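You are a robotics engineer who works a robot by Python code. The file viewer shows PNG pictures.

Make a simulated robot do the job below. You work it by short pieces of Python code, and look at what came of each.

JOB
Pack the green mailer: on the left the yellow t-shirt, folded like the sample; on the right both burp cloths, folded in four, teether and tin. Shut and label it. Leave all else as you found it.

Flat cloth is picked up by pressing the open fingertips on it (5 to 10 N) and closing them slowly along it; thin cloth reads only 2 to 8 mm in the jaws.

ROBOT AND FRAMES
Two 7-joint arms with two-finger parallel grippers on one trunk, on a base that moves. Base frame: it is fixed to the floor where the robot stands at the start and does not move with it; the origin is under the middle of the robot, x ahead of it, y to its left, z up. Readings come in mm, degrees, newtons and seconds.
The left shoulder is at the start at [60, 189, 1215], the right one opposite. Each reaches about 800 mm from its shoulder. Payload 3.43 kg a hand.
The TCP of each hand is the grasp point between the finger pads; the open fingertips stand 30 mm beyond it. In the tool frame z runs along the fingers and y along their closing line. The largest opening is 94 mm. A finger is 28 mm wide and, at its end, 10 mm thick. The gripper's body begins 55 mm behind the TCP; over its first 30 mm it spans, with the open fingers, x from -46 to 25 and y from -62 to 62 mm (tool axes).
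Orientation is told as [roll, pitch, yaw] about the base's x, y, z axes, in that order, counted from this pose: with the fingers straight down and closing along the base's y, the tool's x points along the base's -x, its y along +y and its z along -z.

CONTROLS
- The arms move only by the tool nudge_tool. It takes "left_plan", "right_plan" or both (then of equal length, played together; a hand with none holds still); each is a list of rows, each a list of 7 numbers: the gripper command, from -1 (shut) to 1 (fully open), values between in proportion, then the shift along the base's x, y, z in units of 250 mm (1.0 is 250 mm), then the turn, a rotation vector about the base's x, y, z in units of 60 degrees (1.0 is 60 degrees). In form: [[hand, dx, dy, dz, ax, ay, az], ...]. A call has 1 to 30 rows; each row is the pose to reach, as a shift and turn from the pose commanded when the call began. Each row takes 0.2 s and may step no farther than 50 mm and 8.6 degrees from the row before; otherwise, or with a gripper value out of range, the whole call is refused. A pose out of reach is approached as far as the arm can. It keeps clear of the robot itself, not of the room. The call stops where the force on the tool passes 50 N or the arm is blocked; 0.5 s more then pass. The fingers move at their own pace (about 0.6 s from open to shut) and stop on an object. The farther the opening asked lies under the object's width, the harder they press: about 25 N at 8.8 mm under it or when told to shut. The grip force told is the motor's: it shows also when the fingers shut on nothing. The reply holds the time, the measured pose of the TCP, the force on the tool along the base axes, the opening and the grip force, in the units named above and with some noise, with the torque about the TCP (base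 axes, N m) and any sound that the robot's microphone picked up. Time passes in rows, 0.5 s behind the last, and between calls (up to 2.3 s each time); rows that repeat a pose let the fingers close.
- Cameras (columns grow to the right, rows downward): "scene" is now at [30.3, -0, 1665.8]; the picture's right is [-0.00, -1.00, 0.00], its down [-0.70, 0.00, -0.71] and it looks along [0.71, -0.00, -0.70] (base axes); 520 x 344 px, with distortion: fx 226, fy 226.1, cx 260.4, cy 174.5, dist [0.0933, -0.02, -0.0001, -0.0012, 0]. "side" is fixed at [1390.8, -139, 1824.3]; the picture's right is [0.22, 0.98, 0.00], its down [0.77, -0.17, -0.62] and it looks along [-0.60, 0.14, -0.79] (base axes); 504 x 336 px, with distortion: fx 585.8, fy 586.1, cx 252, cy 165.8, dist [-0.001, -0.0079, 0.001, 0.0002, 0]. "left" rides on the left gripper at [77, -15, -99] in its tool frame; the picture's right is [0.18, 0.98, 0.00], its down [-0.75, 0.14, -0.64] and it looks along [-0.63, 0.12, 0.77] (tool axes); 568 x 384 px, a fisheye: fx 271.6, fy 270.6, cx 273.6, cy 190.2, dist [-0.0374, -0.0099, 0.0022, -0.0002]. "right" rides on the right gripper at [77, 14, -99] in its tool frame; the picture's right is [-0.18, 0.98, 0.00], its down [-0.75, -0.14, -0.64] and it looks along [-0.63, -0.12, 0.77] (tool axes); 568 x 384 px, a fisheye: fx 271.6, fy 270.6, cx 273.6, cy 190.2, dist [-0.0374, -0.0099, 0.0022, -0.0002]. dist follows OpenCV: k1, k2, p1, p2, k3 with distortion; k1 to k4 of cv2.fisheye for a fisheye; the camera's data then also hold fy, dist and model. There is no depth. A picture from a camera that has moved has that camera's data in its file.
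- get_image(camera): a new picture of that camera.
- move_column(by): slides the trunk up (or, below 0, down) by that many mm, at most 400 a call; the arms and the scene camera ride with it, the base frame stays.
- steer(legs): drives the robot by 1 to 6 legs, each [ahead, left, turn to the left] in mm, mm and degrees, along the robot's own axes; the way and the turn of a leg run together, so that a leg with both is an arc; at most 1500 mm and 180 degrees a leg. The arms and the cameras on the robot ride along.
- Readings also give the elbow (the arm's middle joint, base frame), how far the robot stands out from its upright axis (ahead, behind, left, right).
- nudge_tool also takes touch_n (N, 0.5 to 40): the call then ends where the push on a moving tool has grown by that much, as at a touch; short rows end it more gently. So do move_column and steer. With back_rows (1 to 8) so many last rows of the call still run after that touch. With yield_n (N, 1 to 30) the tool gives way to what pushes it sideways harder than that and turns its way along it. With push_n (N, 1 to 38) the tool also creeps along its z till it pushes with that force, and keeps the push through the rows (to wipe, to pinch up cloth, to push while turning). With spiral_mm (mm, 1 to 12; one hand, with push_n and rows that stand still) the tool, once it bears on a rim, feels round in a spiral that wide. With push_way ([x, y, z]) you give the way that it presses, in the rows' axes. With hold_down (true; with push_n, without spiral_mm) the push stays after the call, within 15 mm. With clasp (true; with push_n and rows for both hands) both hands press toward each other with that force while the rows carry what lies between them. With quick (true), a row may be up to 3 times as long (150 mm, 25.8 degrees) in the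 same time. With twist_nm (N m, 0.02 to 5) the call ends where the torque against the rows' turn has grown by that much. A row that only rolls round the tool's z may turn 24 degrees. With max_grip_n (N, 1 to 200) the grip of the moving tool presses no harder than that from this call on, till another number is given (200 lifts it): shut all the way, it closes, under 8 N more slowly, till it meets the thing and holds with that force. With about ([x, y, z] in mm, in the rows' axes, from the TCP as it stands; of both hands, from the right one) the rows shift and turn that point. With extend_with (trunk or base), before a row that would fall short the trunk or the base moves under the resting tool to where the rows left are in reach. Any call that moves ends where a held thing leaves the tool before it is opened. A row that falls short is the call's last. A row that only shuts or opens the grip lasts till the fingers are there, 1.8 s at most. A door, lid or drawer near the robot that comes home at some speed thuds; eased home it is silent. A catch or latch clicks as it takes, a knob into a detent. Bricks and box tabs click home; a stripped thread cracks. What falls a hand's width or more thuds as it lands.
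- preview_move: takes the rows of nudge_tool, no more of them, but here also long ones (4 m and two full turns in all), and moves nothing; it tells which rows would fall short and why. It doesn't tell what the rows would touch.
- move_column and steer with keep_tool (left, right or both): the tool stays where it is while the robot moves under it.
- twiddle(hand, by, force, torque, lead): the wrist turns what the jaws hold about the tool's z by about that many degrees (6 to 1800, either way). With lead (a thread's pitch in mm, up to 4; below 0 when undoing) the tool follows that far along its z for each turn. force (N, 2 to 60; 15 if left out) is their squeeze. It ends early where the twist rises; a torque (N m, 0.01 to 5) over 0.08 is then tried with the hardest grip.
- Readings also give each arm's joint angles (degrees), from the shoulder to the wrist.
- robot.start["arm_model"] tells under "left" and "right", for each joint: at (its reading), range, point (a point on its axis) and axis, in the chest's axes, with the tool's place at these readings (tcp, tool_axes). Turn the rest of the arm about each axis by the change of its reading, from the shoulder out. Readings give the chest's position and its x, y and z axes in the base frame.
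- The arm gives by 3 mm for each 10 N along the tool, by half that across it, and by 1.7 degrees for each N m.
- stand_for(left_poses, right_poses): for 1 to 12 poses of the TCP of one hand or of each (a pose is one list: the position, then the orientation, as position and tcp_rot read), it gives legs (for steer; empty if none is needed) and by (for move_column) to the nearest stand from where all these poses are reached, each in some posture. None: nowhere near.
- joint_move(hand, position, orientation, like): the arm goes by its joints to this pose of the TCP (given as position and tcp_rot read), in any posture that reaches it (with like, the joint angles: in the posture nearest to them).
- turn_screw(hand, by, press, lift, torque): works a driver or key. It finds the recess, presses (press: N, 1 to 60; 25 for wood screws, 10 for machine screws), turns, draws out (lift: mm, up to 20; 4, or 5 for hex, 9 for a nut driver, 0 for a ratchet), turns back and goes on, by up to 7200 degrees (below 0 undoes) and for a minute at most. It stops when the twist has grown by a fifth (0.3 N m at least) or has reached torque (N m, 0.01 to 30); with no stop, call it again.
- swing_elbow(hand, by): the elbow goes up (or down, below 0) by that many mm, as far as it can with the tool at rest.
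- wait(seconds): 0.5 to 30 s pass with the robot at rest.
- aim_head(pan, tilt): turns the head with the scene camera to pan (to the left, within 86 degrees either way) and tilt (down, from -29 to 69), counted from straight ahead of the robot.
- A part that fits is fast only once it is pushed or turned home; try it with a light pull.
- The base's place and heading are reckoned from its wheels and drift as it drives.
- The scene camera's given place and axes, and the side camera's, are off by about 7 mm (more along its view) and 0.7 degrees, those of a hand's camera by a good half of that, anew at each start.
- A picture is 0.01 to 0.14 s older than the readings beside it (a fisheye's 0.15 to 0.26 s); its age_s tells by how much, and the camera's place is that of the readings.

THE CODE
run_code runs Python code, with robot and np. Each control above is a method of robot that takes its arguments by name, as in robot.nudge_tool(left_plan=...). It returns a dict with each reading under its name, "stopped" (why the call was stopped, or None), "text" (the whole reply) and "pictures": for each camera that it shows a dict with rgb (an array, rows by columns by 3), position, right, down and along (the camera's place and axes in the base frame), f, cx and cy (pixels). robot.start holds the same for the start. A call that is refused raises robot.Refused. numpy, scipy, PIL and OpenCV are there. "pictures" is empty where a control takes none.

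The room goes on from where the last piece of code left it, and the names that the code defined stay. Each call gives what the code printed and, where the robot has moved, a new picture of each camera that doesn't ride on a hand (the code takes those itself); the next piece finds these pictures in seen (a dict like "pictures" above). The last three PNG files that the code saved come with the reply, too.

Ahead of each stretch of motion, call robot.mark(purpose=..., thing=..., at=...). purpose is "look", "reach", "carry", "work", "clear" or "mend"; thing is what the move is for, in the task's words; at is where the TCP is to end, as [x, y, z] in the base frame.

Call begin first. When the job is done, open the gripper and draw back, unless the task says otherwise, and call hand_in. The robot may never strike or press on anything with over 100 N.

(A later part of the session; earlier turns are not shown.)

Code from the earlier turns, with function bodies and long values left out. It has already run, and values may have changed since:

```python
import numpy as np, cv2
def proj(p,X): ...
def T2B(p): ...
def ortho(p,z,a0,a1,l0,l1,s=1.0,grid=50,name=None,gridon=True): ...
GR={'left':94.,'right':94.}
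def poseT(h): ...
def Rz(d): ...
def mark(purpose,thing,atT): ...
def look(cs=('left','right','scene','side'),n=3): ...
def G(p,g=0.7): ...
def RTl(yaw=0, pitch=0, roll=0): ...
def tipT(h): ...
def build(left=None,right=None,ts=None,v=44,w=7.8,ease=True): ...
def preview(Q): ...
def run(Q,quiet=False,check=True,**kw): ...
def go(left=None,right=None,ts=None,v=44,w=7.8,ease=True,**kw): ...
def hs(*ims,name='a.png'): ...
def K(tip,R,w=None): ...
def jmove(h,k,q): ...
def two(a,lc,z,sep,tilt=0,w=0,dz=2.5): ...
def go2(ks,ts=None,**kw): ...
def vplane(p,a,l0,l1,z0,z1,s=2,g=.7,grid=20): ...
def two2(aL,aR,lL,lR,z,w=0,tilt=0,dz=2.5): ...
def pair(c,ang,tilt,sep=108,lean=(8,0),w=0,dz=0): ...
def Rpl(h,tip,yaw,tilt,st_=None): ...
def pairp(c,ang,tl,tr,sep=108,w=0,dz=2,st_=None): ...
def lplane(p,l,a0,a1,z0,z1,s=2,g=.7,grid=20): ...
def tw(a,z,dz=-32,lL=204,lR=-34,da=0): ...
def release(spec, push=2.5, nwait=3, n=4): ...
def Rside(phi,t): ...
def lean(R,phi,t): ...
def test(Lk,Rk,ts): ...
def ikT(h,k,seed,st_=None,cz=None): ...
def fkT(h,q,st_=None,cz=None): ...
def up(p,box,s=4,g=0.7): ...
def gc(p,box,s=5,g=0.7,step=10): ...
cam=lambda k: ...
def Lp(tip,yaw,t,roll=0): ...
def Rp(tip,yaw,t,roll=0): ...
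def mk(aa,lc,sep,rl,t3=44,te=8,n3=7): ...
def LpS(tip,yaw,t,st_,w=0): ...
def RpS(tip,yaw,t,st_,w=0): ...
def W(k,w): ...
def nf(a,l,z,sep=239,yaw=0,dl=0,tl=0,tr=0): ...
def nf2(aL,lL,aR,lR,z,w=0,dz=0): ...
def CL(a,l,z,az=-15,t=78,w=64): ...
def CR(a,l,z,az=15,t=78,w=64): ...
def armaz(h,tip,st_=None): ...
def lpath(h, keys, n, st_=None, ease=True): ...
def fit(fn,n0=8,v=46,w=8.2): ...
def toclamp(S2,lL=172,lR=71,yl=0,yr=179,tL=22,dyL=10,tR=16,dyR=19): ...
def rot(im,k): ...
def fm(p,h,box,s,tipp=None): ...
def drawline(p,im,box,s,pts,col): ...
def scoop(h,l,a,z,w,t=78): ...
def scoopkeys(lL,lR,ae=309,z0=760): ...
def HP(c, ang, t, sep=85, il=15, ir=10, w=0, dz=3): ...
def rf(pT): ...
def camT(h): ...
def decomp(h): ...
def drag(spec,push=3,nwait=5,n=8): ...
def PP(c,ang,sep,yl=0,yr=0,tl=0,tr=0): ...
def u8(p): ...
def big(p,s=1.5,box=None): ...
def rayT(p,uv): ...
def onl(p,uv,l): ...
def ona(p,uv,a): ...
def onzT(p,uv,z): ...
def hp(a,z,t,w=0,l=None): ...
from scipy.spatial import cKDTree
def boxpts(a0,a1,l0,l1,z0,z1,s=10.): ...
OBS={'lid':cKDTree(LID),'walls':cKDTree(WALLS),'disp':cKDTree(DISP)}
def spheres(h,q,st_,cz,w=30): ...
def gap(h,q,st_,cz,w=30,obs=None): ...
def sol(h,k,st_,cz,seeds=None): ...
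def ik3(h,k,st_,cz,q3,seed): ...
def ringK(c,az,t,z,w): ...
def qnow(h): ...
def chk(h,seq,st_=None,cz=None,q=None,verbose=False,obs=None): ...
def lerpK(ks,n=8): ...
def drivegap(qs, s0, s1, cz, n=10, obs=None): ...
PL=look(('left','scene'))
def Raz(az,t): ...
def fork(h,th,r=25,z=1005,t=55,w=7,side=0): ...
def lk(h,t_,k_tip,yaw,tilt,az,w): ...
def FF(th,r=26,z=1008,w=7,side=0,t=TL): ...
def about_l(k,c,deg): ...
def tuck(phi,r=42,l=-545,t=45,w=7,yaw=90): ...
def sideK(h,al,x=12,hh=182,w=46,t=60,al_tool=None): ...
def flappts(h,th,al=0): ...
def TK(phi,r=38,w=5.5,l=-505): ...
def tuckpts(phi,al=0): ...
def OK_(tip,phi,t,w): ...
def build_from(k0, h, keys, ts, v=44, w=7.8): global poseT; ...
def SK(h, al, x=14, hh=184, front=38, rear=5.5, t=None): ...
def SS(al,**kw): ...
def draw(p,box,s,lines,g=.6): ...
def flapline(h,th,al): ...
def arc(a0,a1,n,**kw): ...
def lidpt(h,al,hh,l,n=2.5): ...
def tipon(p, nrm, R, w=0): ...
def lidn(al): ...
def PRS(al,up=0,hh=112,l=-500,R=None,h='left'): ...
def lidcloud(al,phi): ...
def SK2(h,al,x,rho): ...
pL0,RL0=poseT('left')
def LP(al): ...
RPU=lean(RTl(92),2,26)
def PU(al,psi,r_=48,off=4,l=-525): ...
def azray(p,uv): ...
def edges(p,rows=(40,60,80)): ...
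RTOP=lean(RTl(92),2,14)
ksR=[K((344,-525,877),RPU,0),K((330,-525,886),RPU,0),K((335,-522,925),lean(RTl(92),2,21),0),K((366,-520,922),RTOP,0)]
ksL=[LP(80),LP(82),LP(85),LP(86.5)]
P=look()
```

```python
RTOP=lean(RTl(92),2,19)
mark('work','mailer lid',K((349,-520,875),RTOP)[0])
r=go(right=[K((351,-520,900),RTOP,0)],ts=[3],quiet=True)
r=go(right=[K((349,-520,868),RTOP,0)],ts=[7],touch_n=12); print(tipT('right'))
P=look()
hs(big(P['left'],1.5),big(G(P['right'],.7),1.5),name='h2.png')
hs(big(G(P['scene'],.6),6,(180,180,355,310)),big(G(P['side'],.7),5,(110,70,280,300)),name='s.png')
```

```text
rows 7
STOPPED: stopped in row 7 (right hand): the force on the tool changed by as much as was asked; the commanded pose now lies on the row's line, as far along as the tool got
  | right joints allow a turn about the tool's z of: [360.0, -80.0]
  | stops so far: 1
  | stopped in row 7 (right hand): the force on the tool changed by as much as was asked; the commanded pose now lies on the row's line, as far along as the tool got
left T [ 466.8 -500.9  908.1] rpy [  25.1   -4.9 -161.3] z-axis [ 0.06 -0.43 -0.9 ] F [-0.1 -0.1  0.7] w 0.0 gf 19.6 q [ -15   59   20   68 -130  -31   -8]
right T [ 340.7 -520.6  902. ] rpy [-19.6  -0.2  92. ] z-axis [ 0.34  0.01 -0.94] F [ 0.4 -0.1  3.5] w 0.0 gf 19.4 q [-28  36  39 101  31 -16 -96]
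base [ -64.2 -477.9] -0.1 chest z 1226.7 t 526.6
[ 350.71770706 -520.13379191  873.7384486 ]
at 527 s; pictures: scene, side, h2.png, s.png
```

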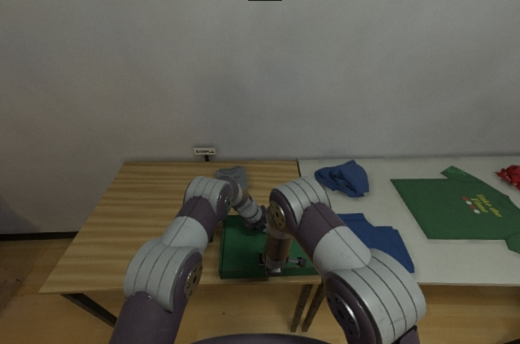

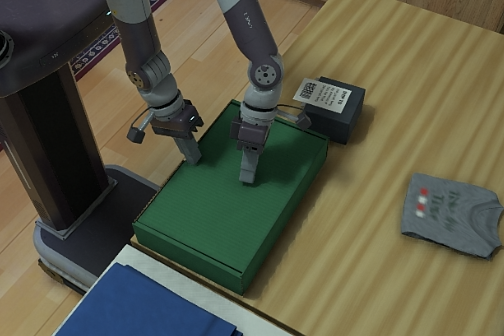

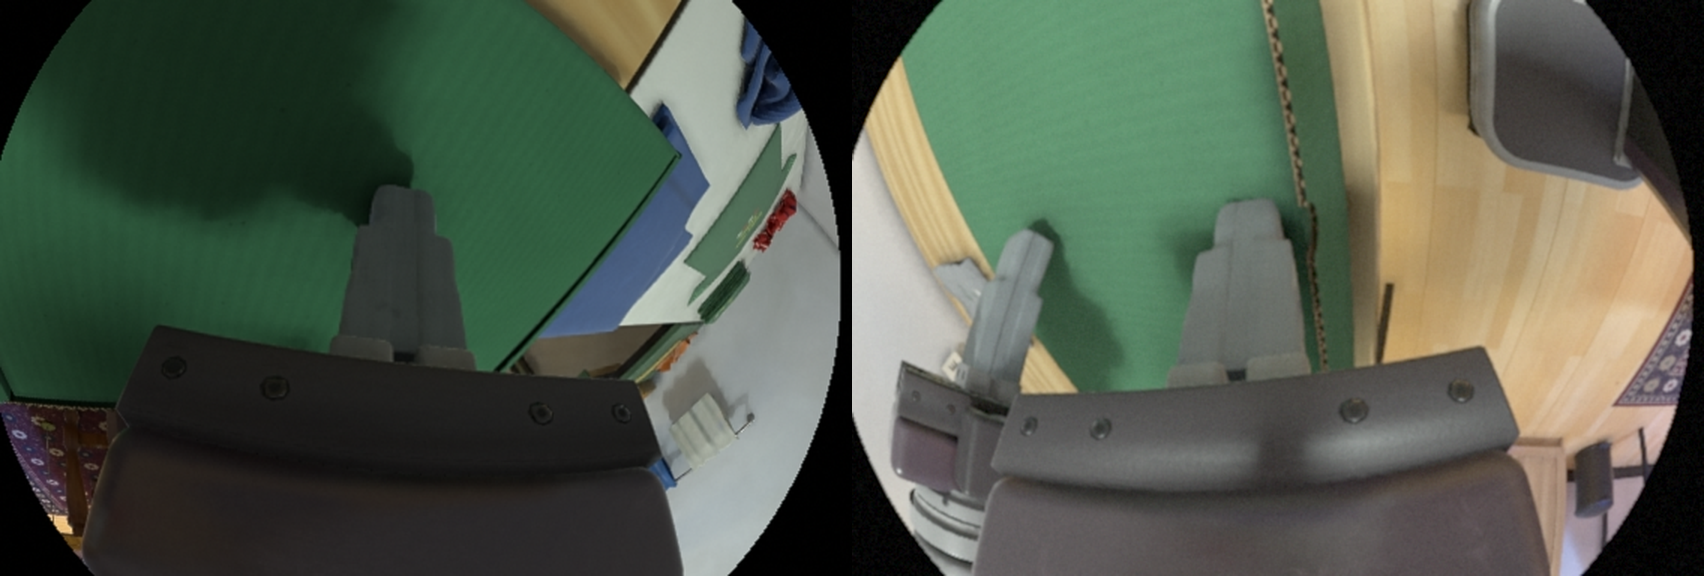

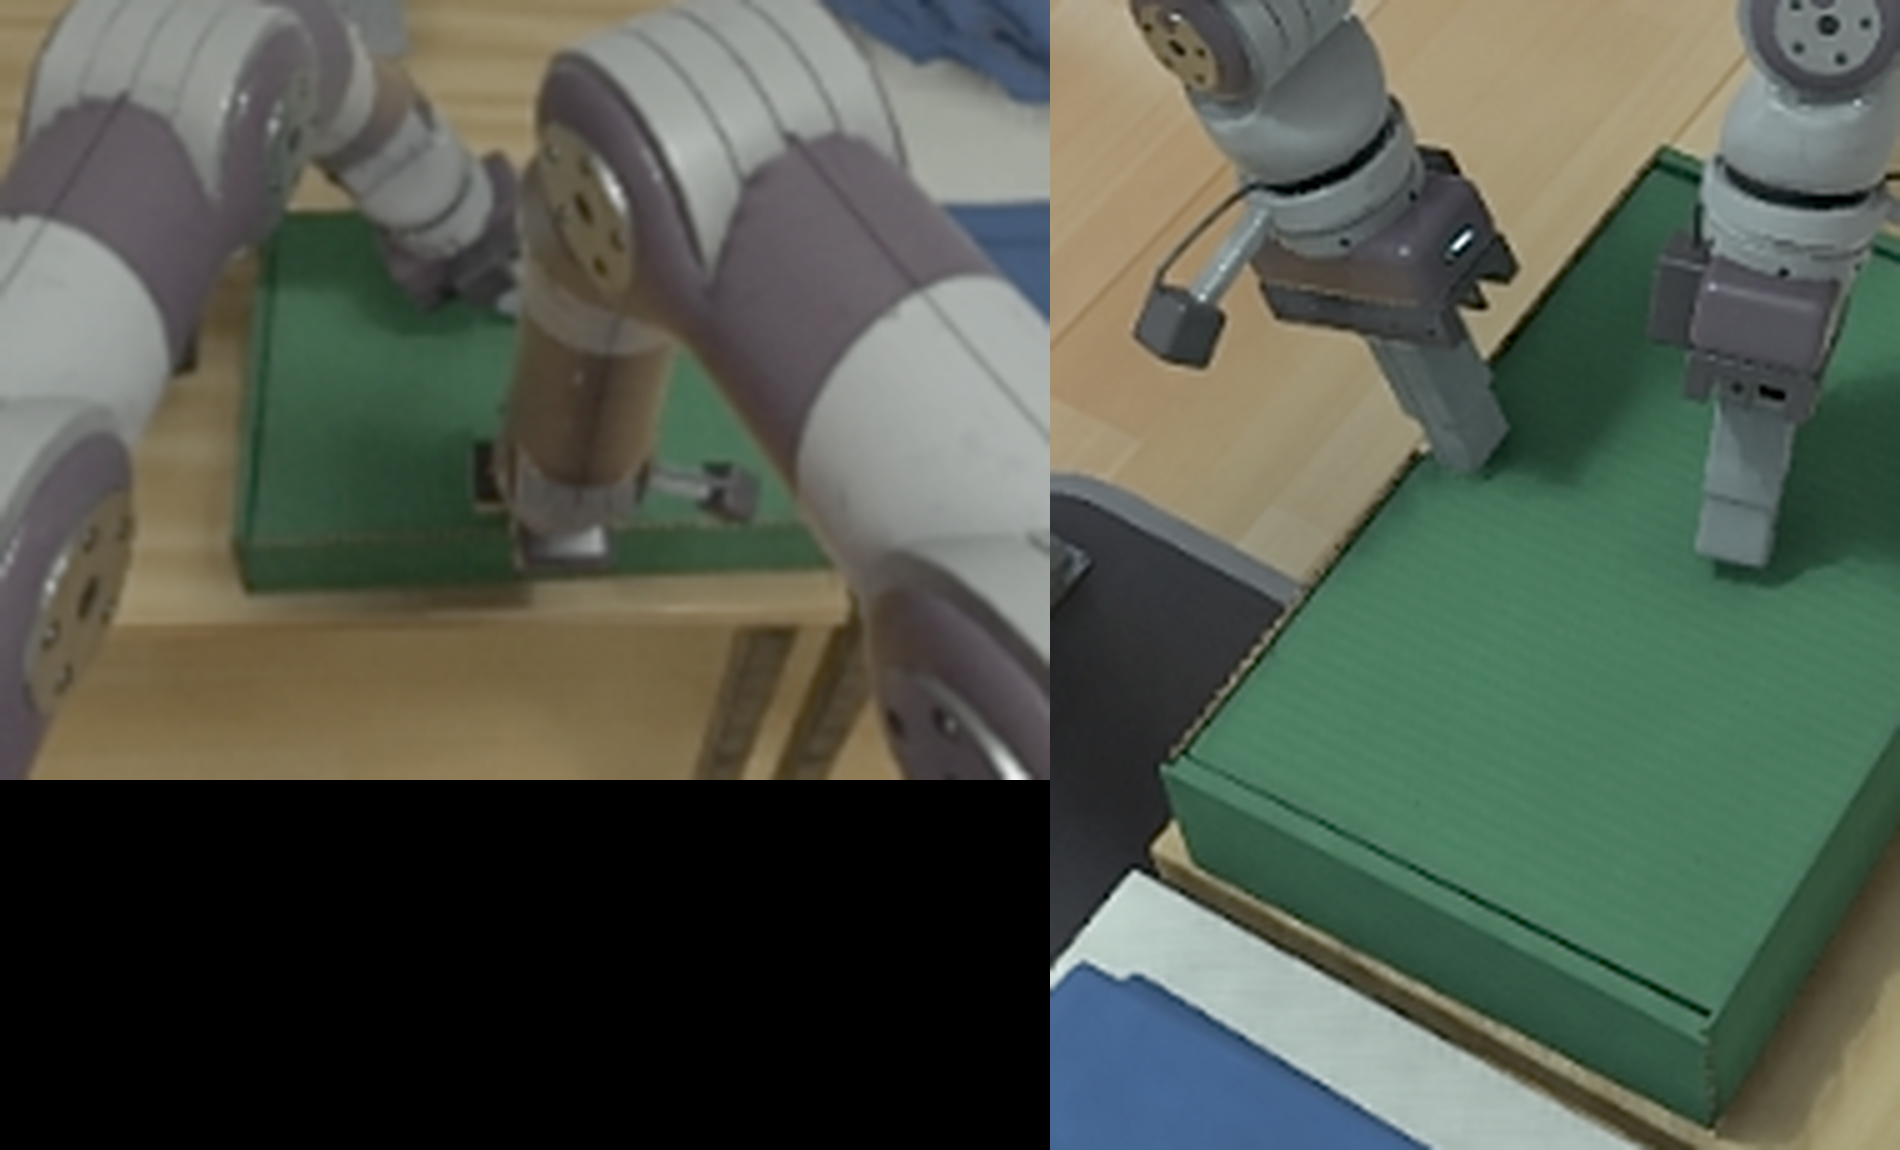

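```python
BOX=boxpts(322,580,-708,-320,800,874,8)
OB4={'box':cKDTree(BOX),'disp':OBS['disp']}
tl=tipT('left'); tr_=tipT('right')
ksL=[K(tl+[0,4,28],RL0,0),K((440,-420,945),lean(RTl(-140),-50,34),10),K((392,-290,930),lean(RTl(-105),-10,56),30),CL(392,-234,884,az=6,t=80,w=40)]
ksR=[K(tr_+[0,0,25],RTOP,0),K((380,-560,930),lean(RTl(92),8,22),0),K((430,-610,955),lean(RTl(92),30,27),0),K((455,-630,960),lean(RTl(92),45,30),0)]
Q=build(left=ksL,right=ksR,ts=[2,4,5,5]); print(len(Q['left']),chk('left',Q['left'],obs=OB4,verbose=True),chk('right',Q['right'],obs=OB4),preview(Q),sep='\n')
```

```text
[ 467. -500.  919.] [ -15   58   20   69 -132  -32   -7] 0 {'box': (15, 'tip'), 'disp': (153, 'body')}
[ 467. -497.  936.] [ -15   55   20   71 -132  -32   -6] 0 {'box': (31, 'tip'), 'disp': (160, 'body')}
[ 463. -485.  947.] [ -13   51   22   74 -128  -31  -10] 0 {'box': (42, 'tip'), 'disp': (158, 'body')}
[ 453. -461.  958.] [ -11   43   29   79 -116  -27  -20] 0 {'box': (53, 'tip'), 'disp': (150, 'body')}
[ 441. -433.  967.] [ -8  33  40  82 -99 -24 -34] 0 {'box': (61, 'tip'), 'disp': (145, 'body')}
[ 429. -407.  970.] [ -5  24  52  81 -84 -24 -47] 0 {'box': (64, 'tip'), 'disp': (139, 'finger')}
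[ 418. -385.  969.] [ -2  15  65  79 -70 -24 -58] 0 {'box': (62, 'tip'), 'disp': (123, 'tip')}
[ 405. -362.  966.] [  1   7  77  77 -56 -27 -69] 0 {'box': (59, 'tip'), 'disp': (108, 'tip')}
[ 392. -339.  962.] [  3  -1  88  75 -44 -30 -77] 0 {'box': (54, 'tip'), 'disp': (92, 'tip')}
[ 381. -318.  958.] [  6  -3  93  77 -33 -37 -86] 0 {'box': (48, 'tip'), 'disp': (80, 'tip')}
[ 372. -300.  952.] [  8   0  93  80 -24 -46 -92] 0 {'box': (44, 'tip'), 'disp': (72, 'tip')}
[ 368. -286.  947.] [  9   4  93  81 -20 -54 -94] 0 {'box': (44, 'tip'), 'disp': (67, 'tip')}
[ 366. -274.  939.] [ 10  11  93  79 -16 -63 -95] 0 {'box': (45, 'tip'), 'disp': (61, 'tip')}
[ 365. -263.  927.] [ 11  20  93  75 -13 -73 -95] 0 {'box': (47, 'body'), 'disp': (55, 'tip')}
[ 364. -253.  914.] [ 11  29  93  68 -10 -81 -94] 0 {'box': (39, 'body'), 'disp': (50, 'tip')}
[ 363. -245.  902.] [ 11  37  93  62  -7 -87 -93] 0 {'box': (37, 'body'), 'disp': (47, 'tip')}
[ 363. -239.  893.] [ 11  43  93  56  -5 -91 -92] 0 {'box': (36, 'body'), 'disp': (45, 'tip')}
[ 363. -237.  889.] [ 11  46  93  54  -4 -92 -91] 0 {'box': (36, 'body'), 'disp': (46, 'tip')}
18
(array([ 11,  46,  93,  54,  -4, -92, -91]), 0, 17, {'box': (15, 'tip'), 'disp': (45, 'tip')})
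(array([  7,  47,   4, 110, -88, -23,  -7]), 0, 19, {'box': (8, 'tip'), 'disp': (245, 'body')})
every row is in reach
at 527 s; pictures: scene, side
```

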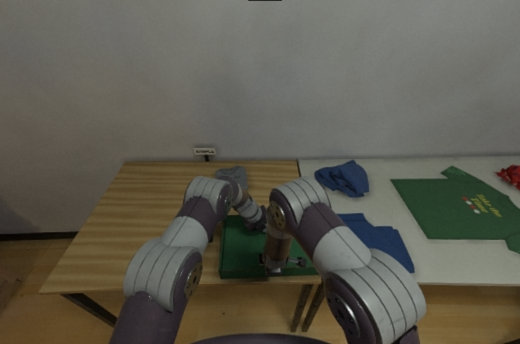

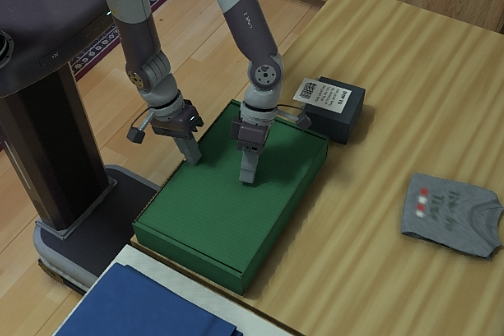

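```python
mark('reach','label',Q['left'][-1][0])
r=run(Q)
P=look(); print(tipT('left'),camT('left'))
hs(big(P['left'],1.5),big(G(P['right'],.7),1.5),name='h2.png')
hs(big(G(P['scene'],.6),6,(160,180,355,310)),big(G(P['side'],.7),4,(110,60,380,300)),name='s.png')
```

```text
rows 18
  | left joints allow a turn about the tool's z of: [80.0, -260.0]
  | right joints allow a turn about the tool's z of: [180.0, -220.0]
  | stops so far: 1
left T [ 363.1 -237.   889.2] rpy [ 80.    0.  -84.2] z-axis [ 0.98  0.1  -0.17] F [-2.2 -3.8 -0.1] w 40.0 gf 0.0 q [ 11  47  87  61  -5 -96 -91]
right T [ 444.1 -640.6  985.3] rpy [-22.5 -19.7  96. ] z-axis [ 0.35  0.35 -0.87] F [-0.7  1.2 -1.3] w 0.0 gf 19.1 q [  7  36  24  99 -95 -23   1]
base [ -64.2 -477.9] -0.1 chest z 1223.2 t 531.1
[ 392.47991227 -234.02286011  883.99055467] [ 255.7173447  -170.51848138  891.61905329]
at 531 s; pictures: scene, side, h2.png
```

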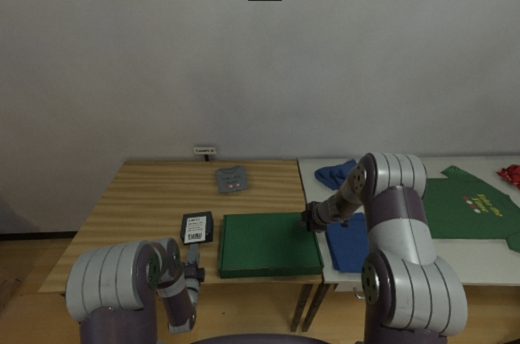

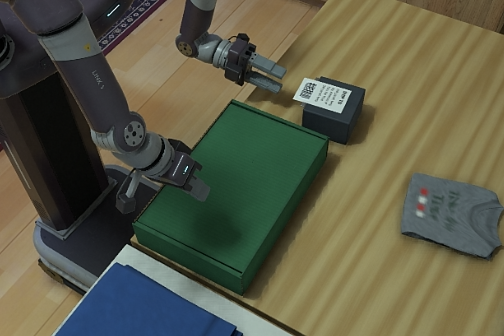

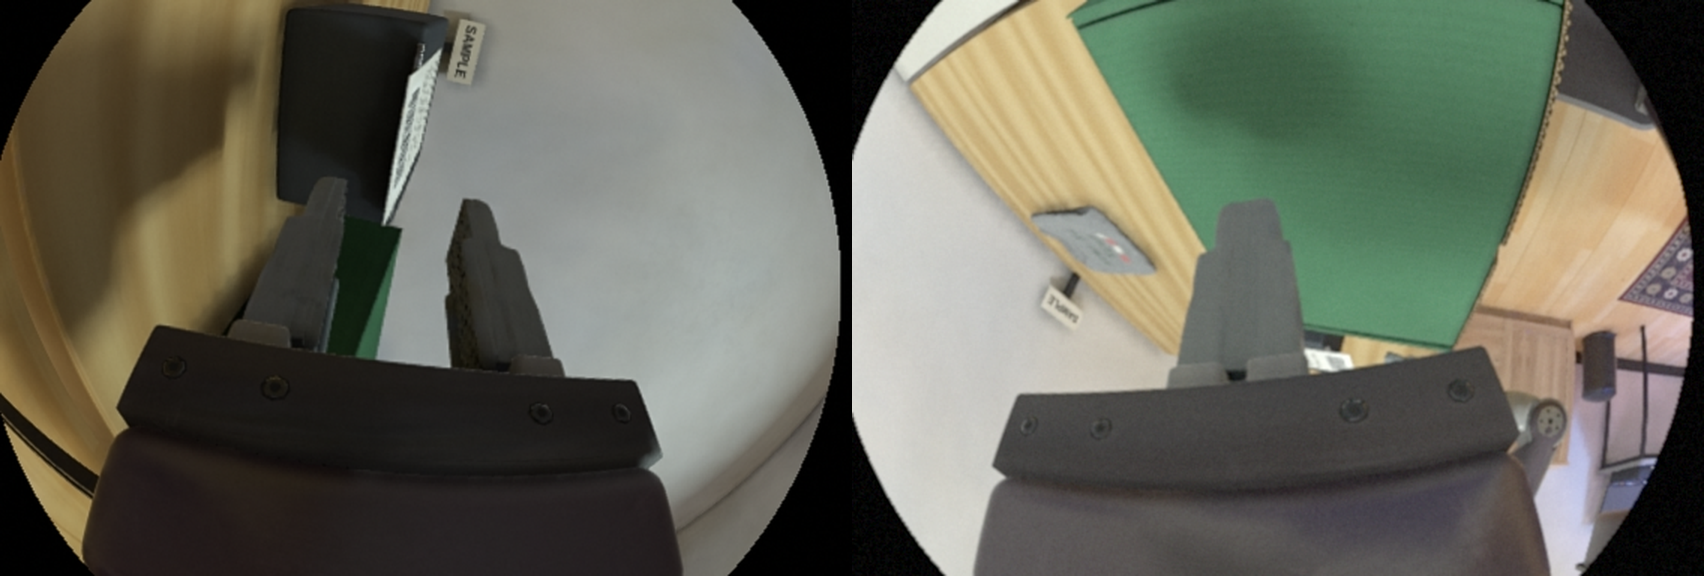

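```python
P=look(n=6)
hs(big(G(P['left'],.6),6,(230,0,320,170)),ortho(G(P['side'],.7),871,400,620,-310,-130,s=4.6,grid=10),name='h.png')
hs(ortho(G(P['scene'],.7),871,400,620,-310,-130,s=4.6,grid=10),ortho(G(PL['left'],.7),871,400,620,-310,-130,s=4.6,grid=10),name='h2.png')
hs(big(G(P['side'],.7),12,(280,65,375,150)),name='s.png')
```

```text
at 531 s; pictures: h.png, h2.png, s.png
```

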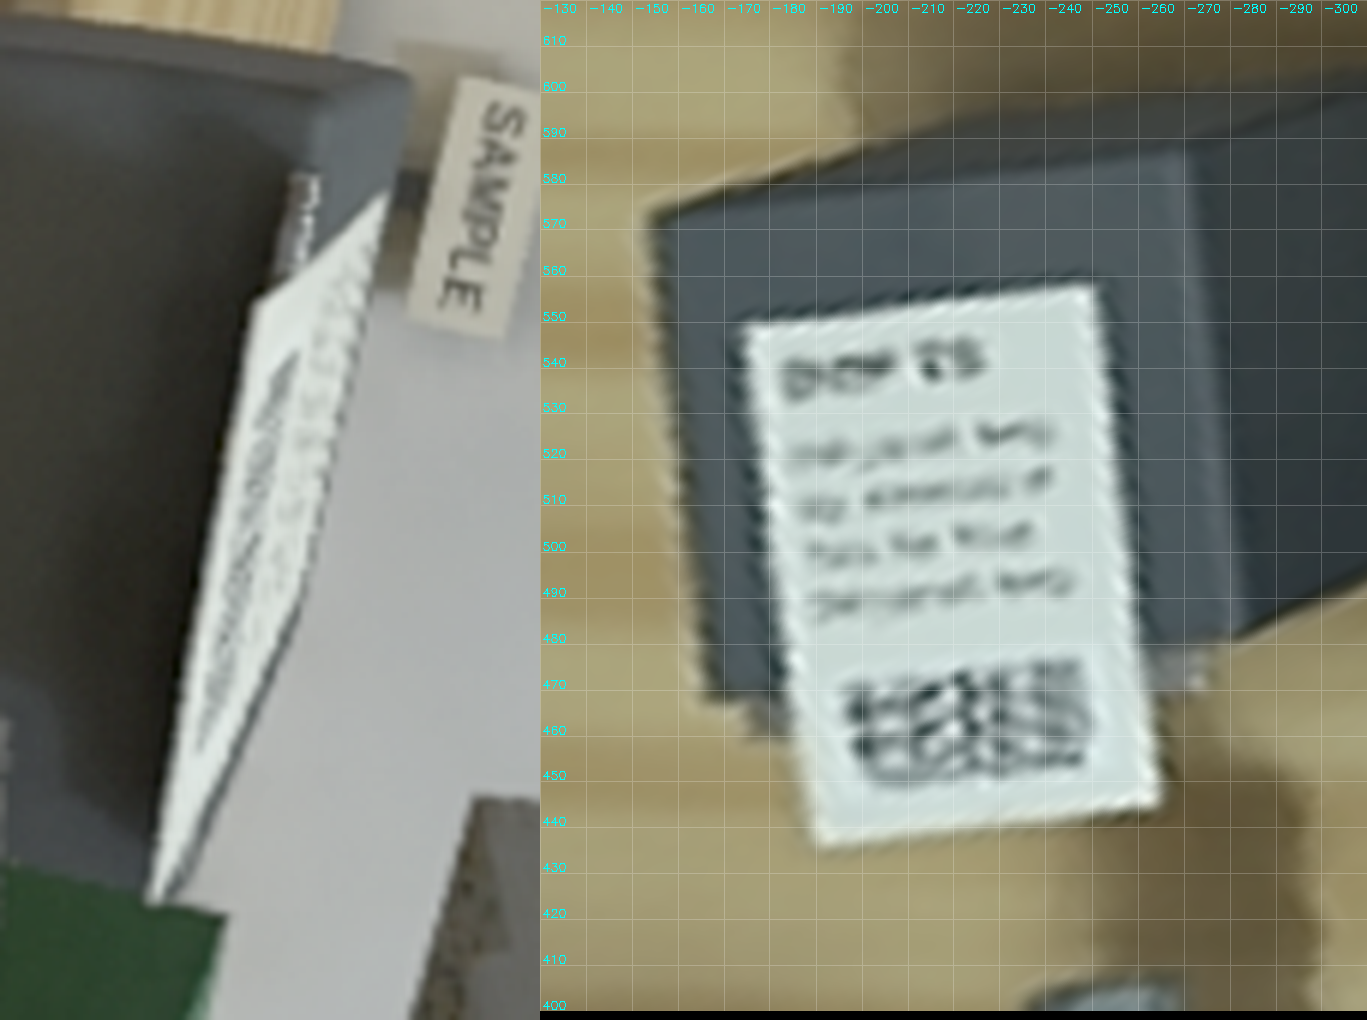

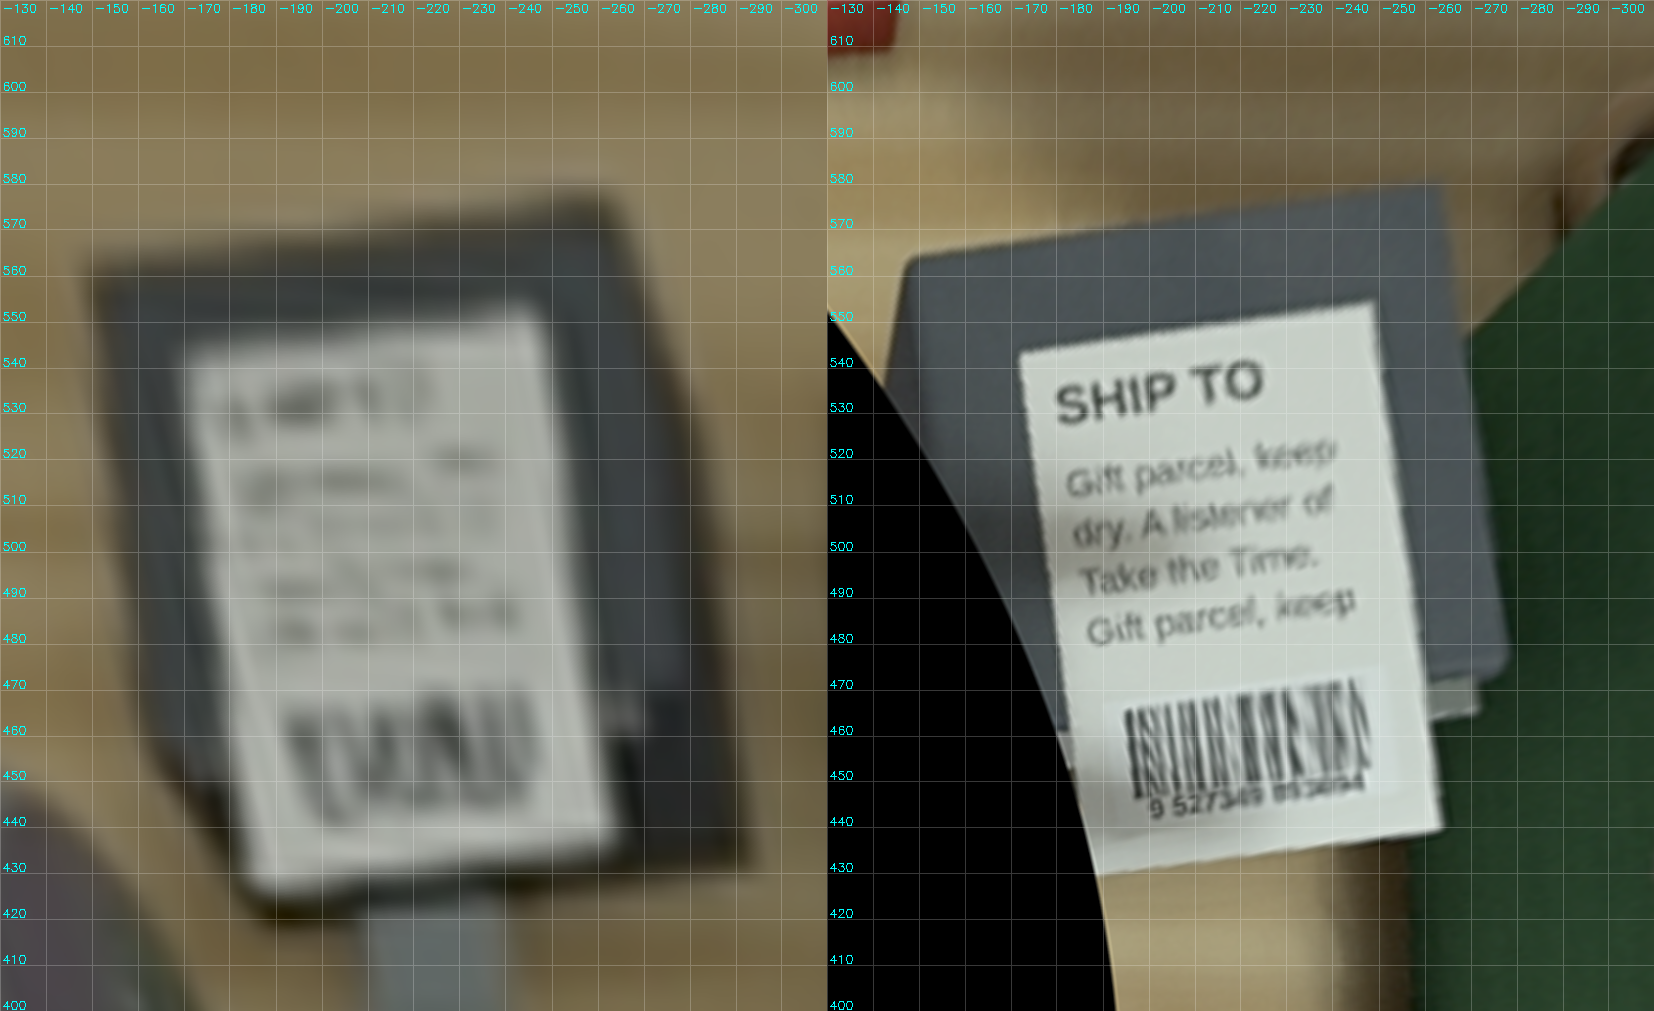

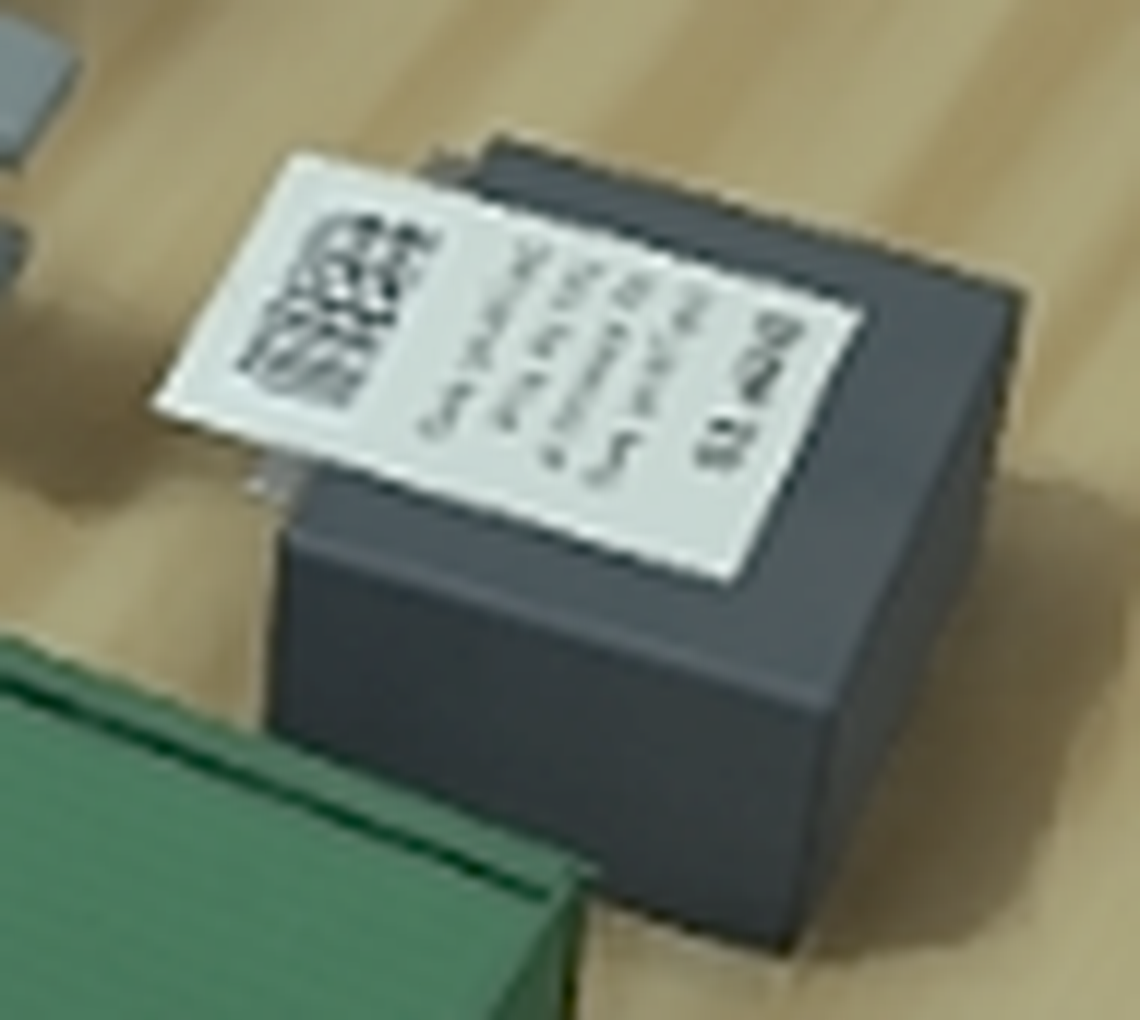

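```python
from scipy.optimize import least_squares
obs=np.array([(272.2,50.2),(254.7,150.5),(294.7,32),(280,103)])-0.5
def corners(x):
    a,l,z,az,z2=x; M=Rz(az); c=np.array([a,l,0])
    return np.array([c+M@[0,38,z],c+M@[0,-38,z],c+M@[115,38,z2],c+M@[115,-38,z2]])
f=lambda x:np.r_[(proj(P['left'],T2B(corners(x)))-obs).ravel(),(x[3]-7.3)*2]
s_=least_squares(f,[432,-225,870,7.3,872]); print(s_.x.round(1),s_.fun.round(1))
# fingertips as seen, for the camera's own offset
for uv in ((232,119),(309,134)): print(ona(P['left'],uv,391).round(1))
print(tipT('left'))
```

```text
[ 430.3 -221.4  870.7    6.6  872.7] [ 0.4 -0.  -0.8  1.3  0.1  1.9  0.3 -3.7 -1.5]
[ 391.  -221.2  862.1]
[ 391.  -219.4  903.1]
[ 392.47991227 -234.02286011  883.99055467]
at 531 s; pictures: none, as the robot has not moved
```

```python
print(tipT('left'),tipT('right'),GR)
```

```text
[ 392.47991227 -234.02286011  883.99055467] [ 454.5753649  -630.09883302  959.205839  ] {'left': np.float64(40.0), 'right': np.float64(0.0)}
at 531 s; pictures: none, as the robot has not moved
```

```python
P=look()
hs(big(G(P['left']),1.7),big(G(P['right']),1.7),name='a.png')
hs(big(G(P['scene']),2),big(G(P['side']),2),name='b.png')
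hs(ortho(G(P['side']),871,280,650,-760,-120,s=1.6),ortho(G(P['scene']),871,280,650,-760,-120,s=1.6),name='c.png')
print(OB4)
```

```text
{'box': <scipy.spatial._ckdtree.cKDTree object at 0x7fbad37dfd80>, 'disp': <scipy.spatial._ckdtree.cKDTree object at 0x7fbad37dc9e0>}
at 531 s; pictures: a.png
```

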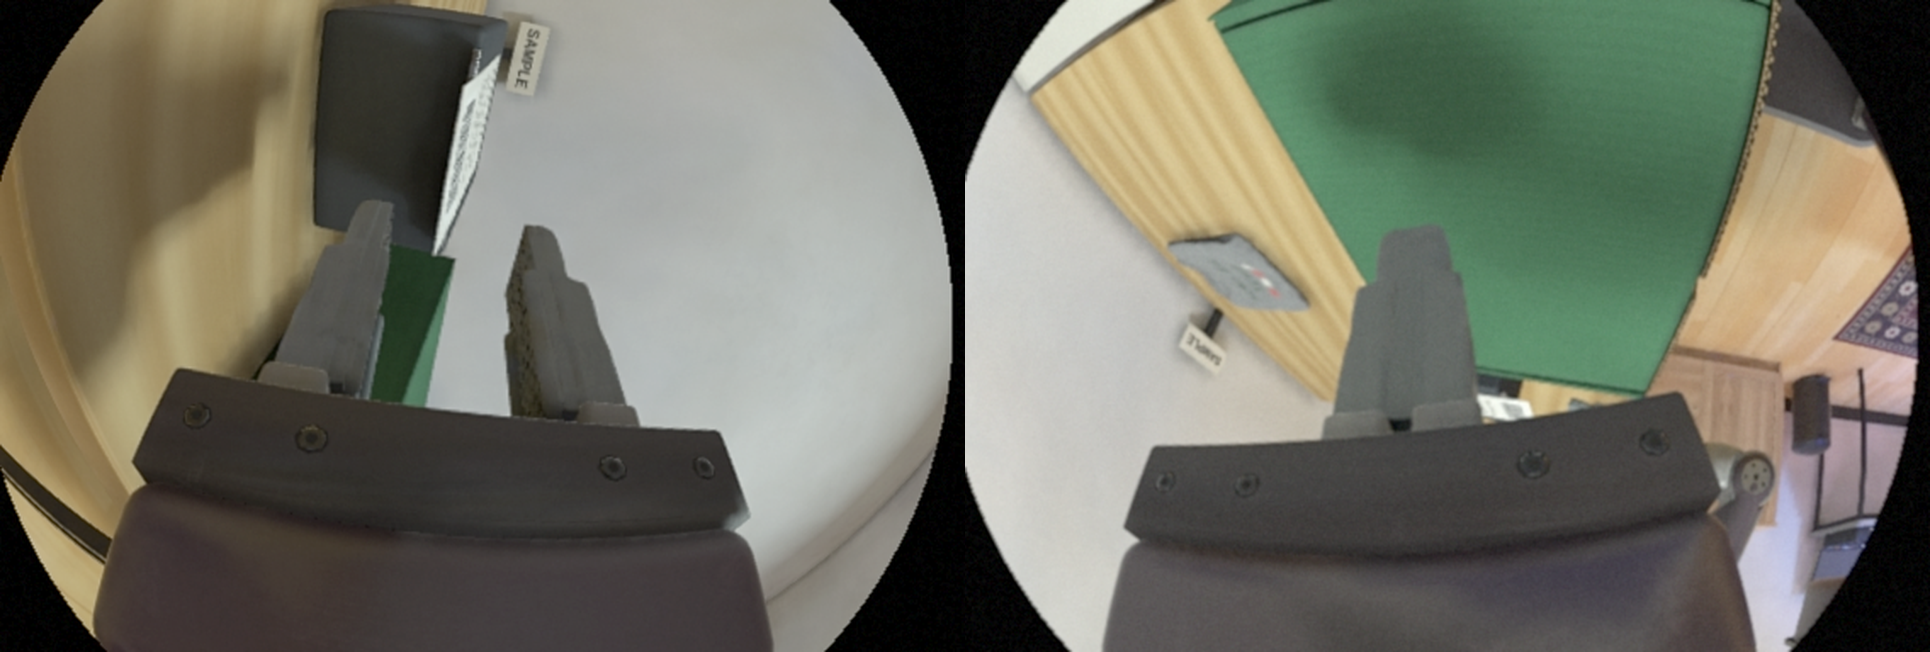

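View b.png

```text
The path b.png is not an absolute path, it should start with `/`. Maybe you meant /b.png?
```

```python
hs(big(G(P['scene']),2),big(G(P['side']),2),name='b2.png')
hs(ortho(G(P['side']),871,280,650,-760,-120,s=1.6),ortho(G(P['scene']),871,280,650,-760,-120,s=1.6),name='c2.png')
```

```text
at 531 s; pictures: none, as the robot has not moved
```

```python
import os
print(os.getcwd(), [ (f,os.path.getsize(f)) for f in os.listdir('.') if f.endswith('png')])
hs(big(G(P['scene']),1.8),big(G(P['side']),1.8),name='a.png')
```

```text
/workdir/runs/start0 [('o3.png', 660106), ('h3.png', 537901), ('r.png', 715620), ('a.png', 1122250), ('h0.png', 901503), ('c2.png', 804009), ('c.png', 804009), ('s.png', 458632), ('h.png', 649565), ('scene.png', 902587), ('h2.png', 838759), ('o1.png', 523575), ('l.png', 449925), ('b2.png', 1041539), ('left.png', 901973), ('o2.png', 618216), ('side.png', 1197664), ('b.png', 1041539), ('right.png', 1092851)]
at 531 s; pictures: a.png
```

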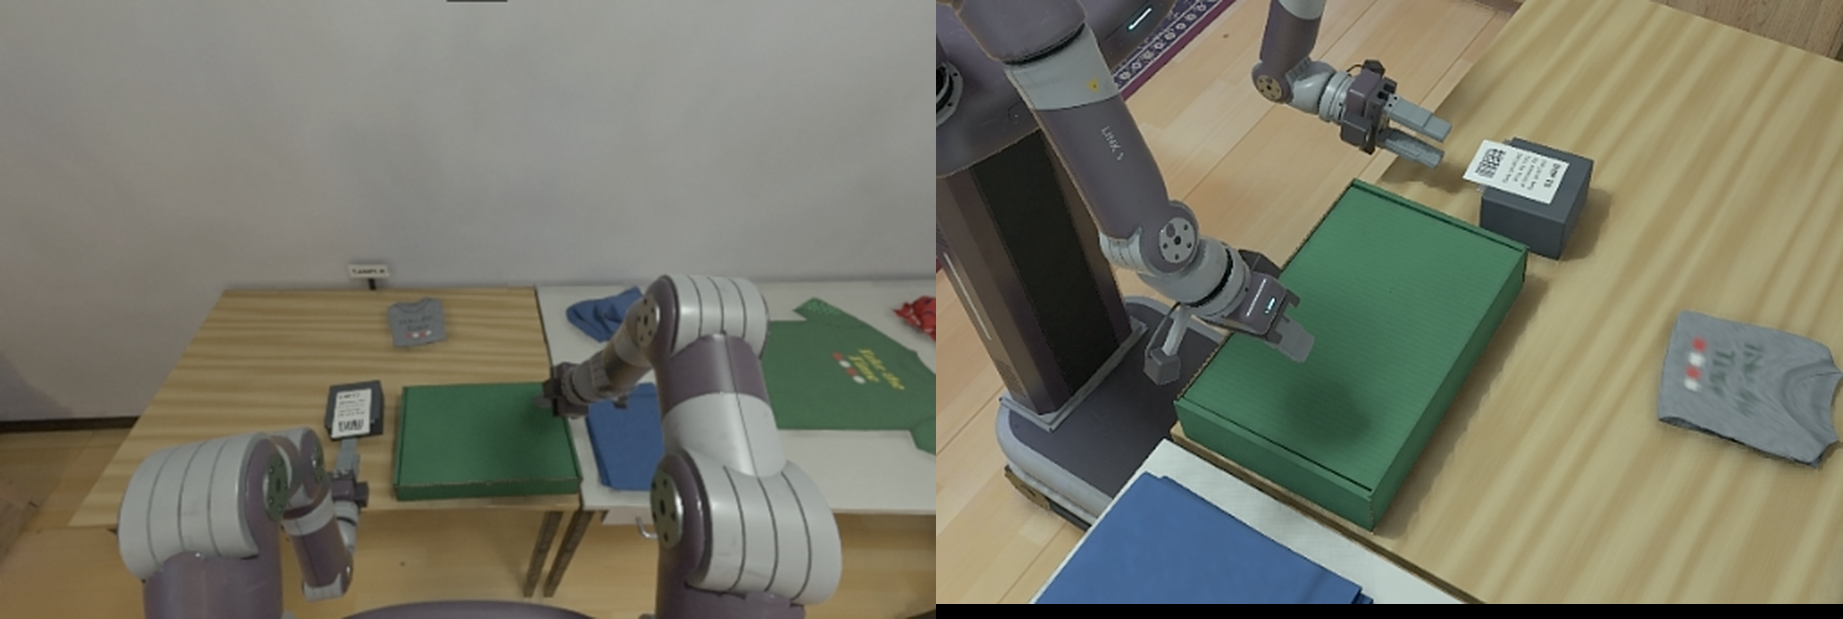

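```python
P0=P
k1=CL(424,-222.5,876,az=7,t=80,w=34); k2=CL(448.5,-219.2,872,az=7,t=80,w=22)
Q=build(left=[k1,k2],ts=[3,4])
print(chk('left',Q['left'],obs=OB4)); print(preview(Q))
mark('reach','label',k2[0])
r=run(Q)
P=look(('left','side'))
hs(big(G(P['left']),2.6,(100,0,400,270)),big(G(P['side']),5,(230,30,400,170)))
```

```text
(array([ 11,  54,  78,  54,  -4, -86, -90]), 0, 2, {'box': (34, 'body'), 'disp': (4, 'tip')})
every row is in reach
rows 7
  | left joints allow a turn about the tool's z of: [80.0, -260.0]
  | stops so far: 1
left T [ 419.3 -222.5  877.1] rpy [ 80.1   0.  -83. ] z-axis [ 0.98  0.12 -0.17] F [-2.4 -3.7 -0.1] w 22.0 gf 0.1 q [ 11  53  79  54  -4 -87 -90]
right T [ 444.2 -640.5  985.3] rpy [-22.5 -19.7  96. ] z-axis [ 0.35  0.35 -0.87] F [-0.6  1.2 -1.3] w 0.0 gf 19.3 q [  7  36  24  99 -95 -23   0]
base [ -64.2 -477.9] -0.1 chest z 1223.2 t 532.9
at 533 s; pictures: scene, side, a.png
```

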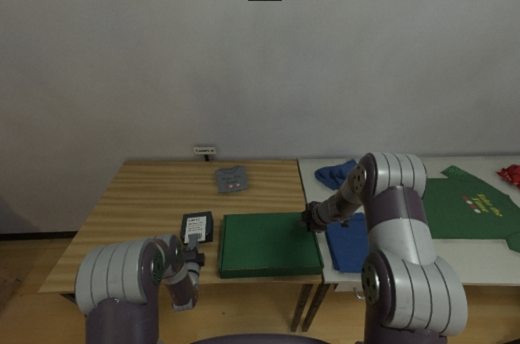

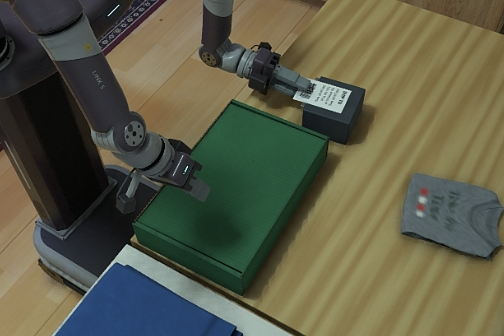

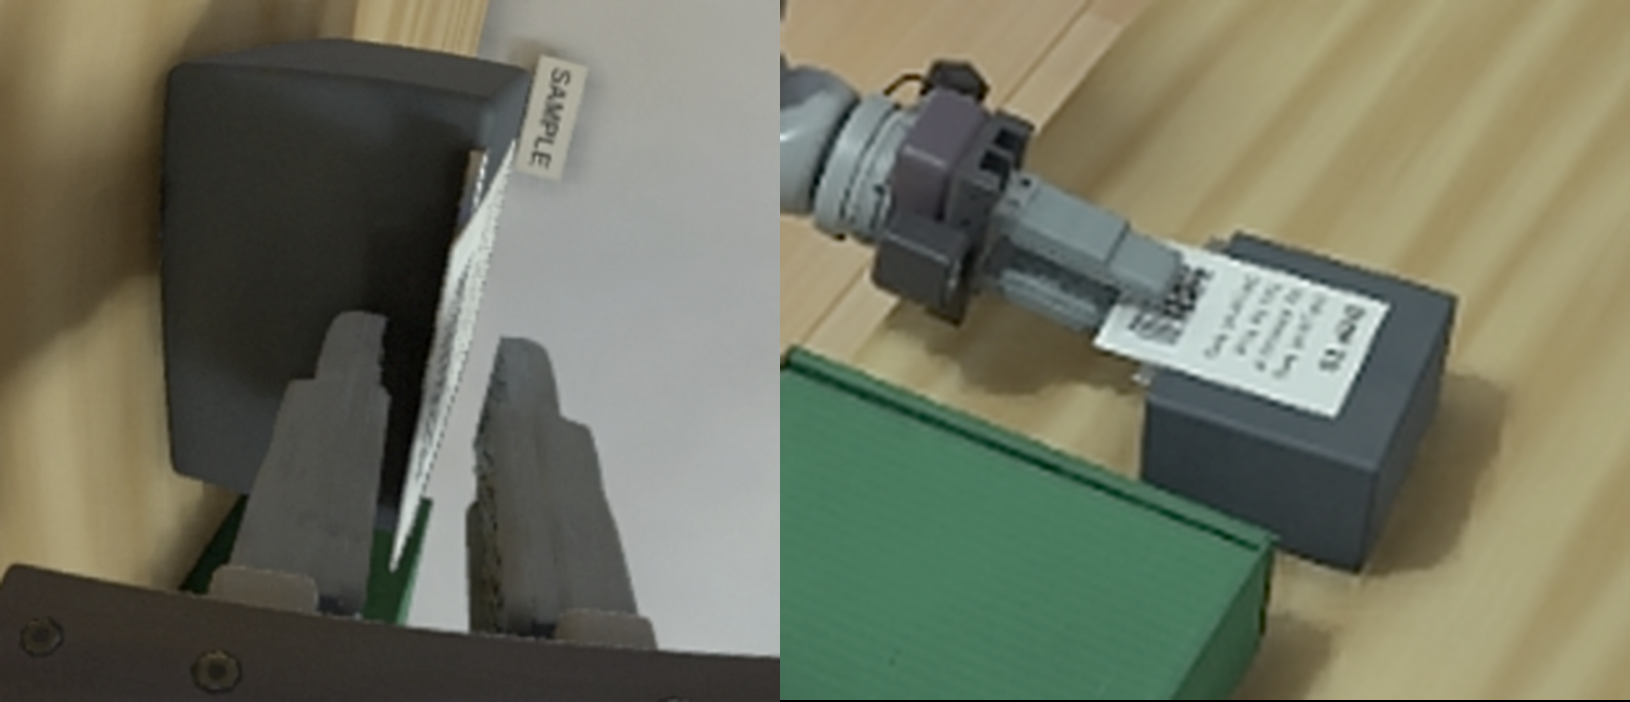

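```python
mark('reach','label',k2[0])
p,R=poseT('left')
r=run({'left':[(k2[0],k2[1],0)]*2})
P=look(('left','side'))
hs(big(G(P['left']),2.6,(100,0,400,270)),big(G(P['side']),5,(230,30,400,170)))
```

```text
rows 2
  | left joints allow a turn about the tool's z of: [80.0, -260.0]
  | stops so far: 1
left T [ 419.6 -222.6  880.7] rpy [ 81.1  -0.1 -82.9] z-axis [ 0.98  0.12 -0.15] F [-4.8 -3.5 10.5] w 0.3 gf 24.9 q [ 11  54  79  54  -4 -88 -90]
right T [ 443.2 -640.8  984.7] rpy [-22.5 -19.7  96. ] z-axis [ 0.35  0.35 -0.87] F [-0.6  1.5 -1.5] w 0.0 gf 19.2 q [  7  36  24  99 -95 -23   0]
base [ -64.2 -477.9] -0.1 chest z 1223.4 t 533.7
at 534 s; pictures: scene, side, a.png
```

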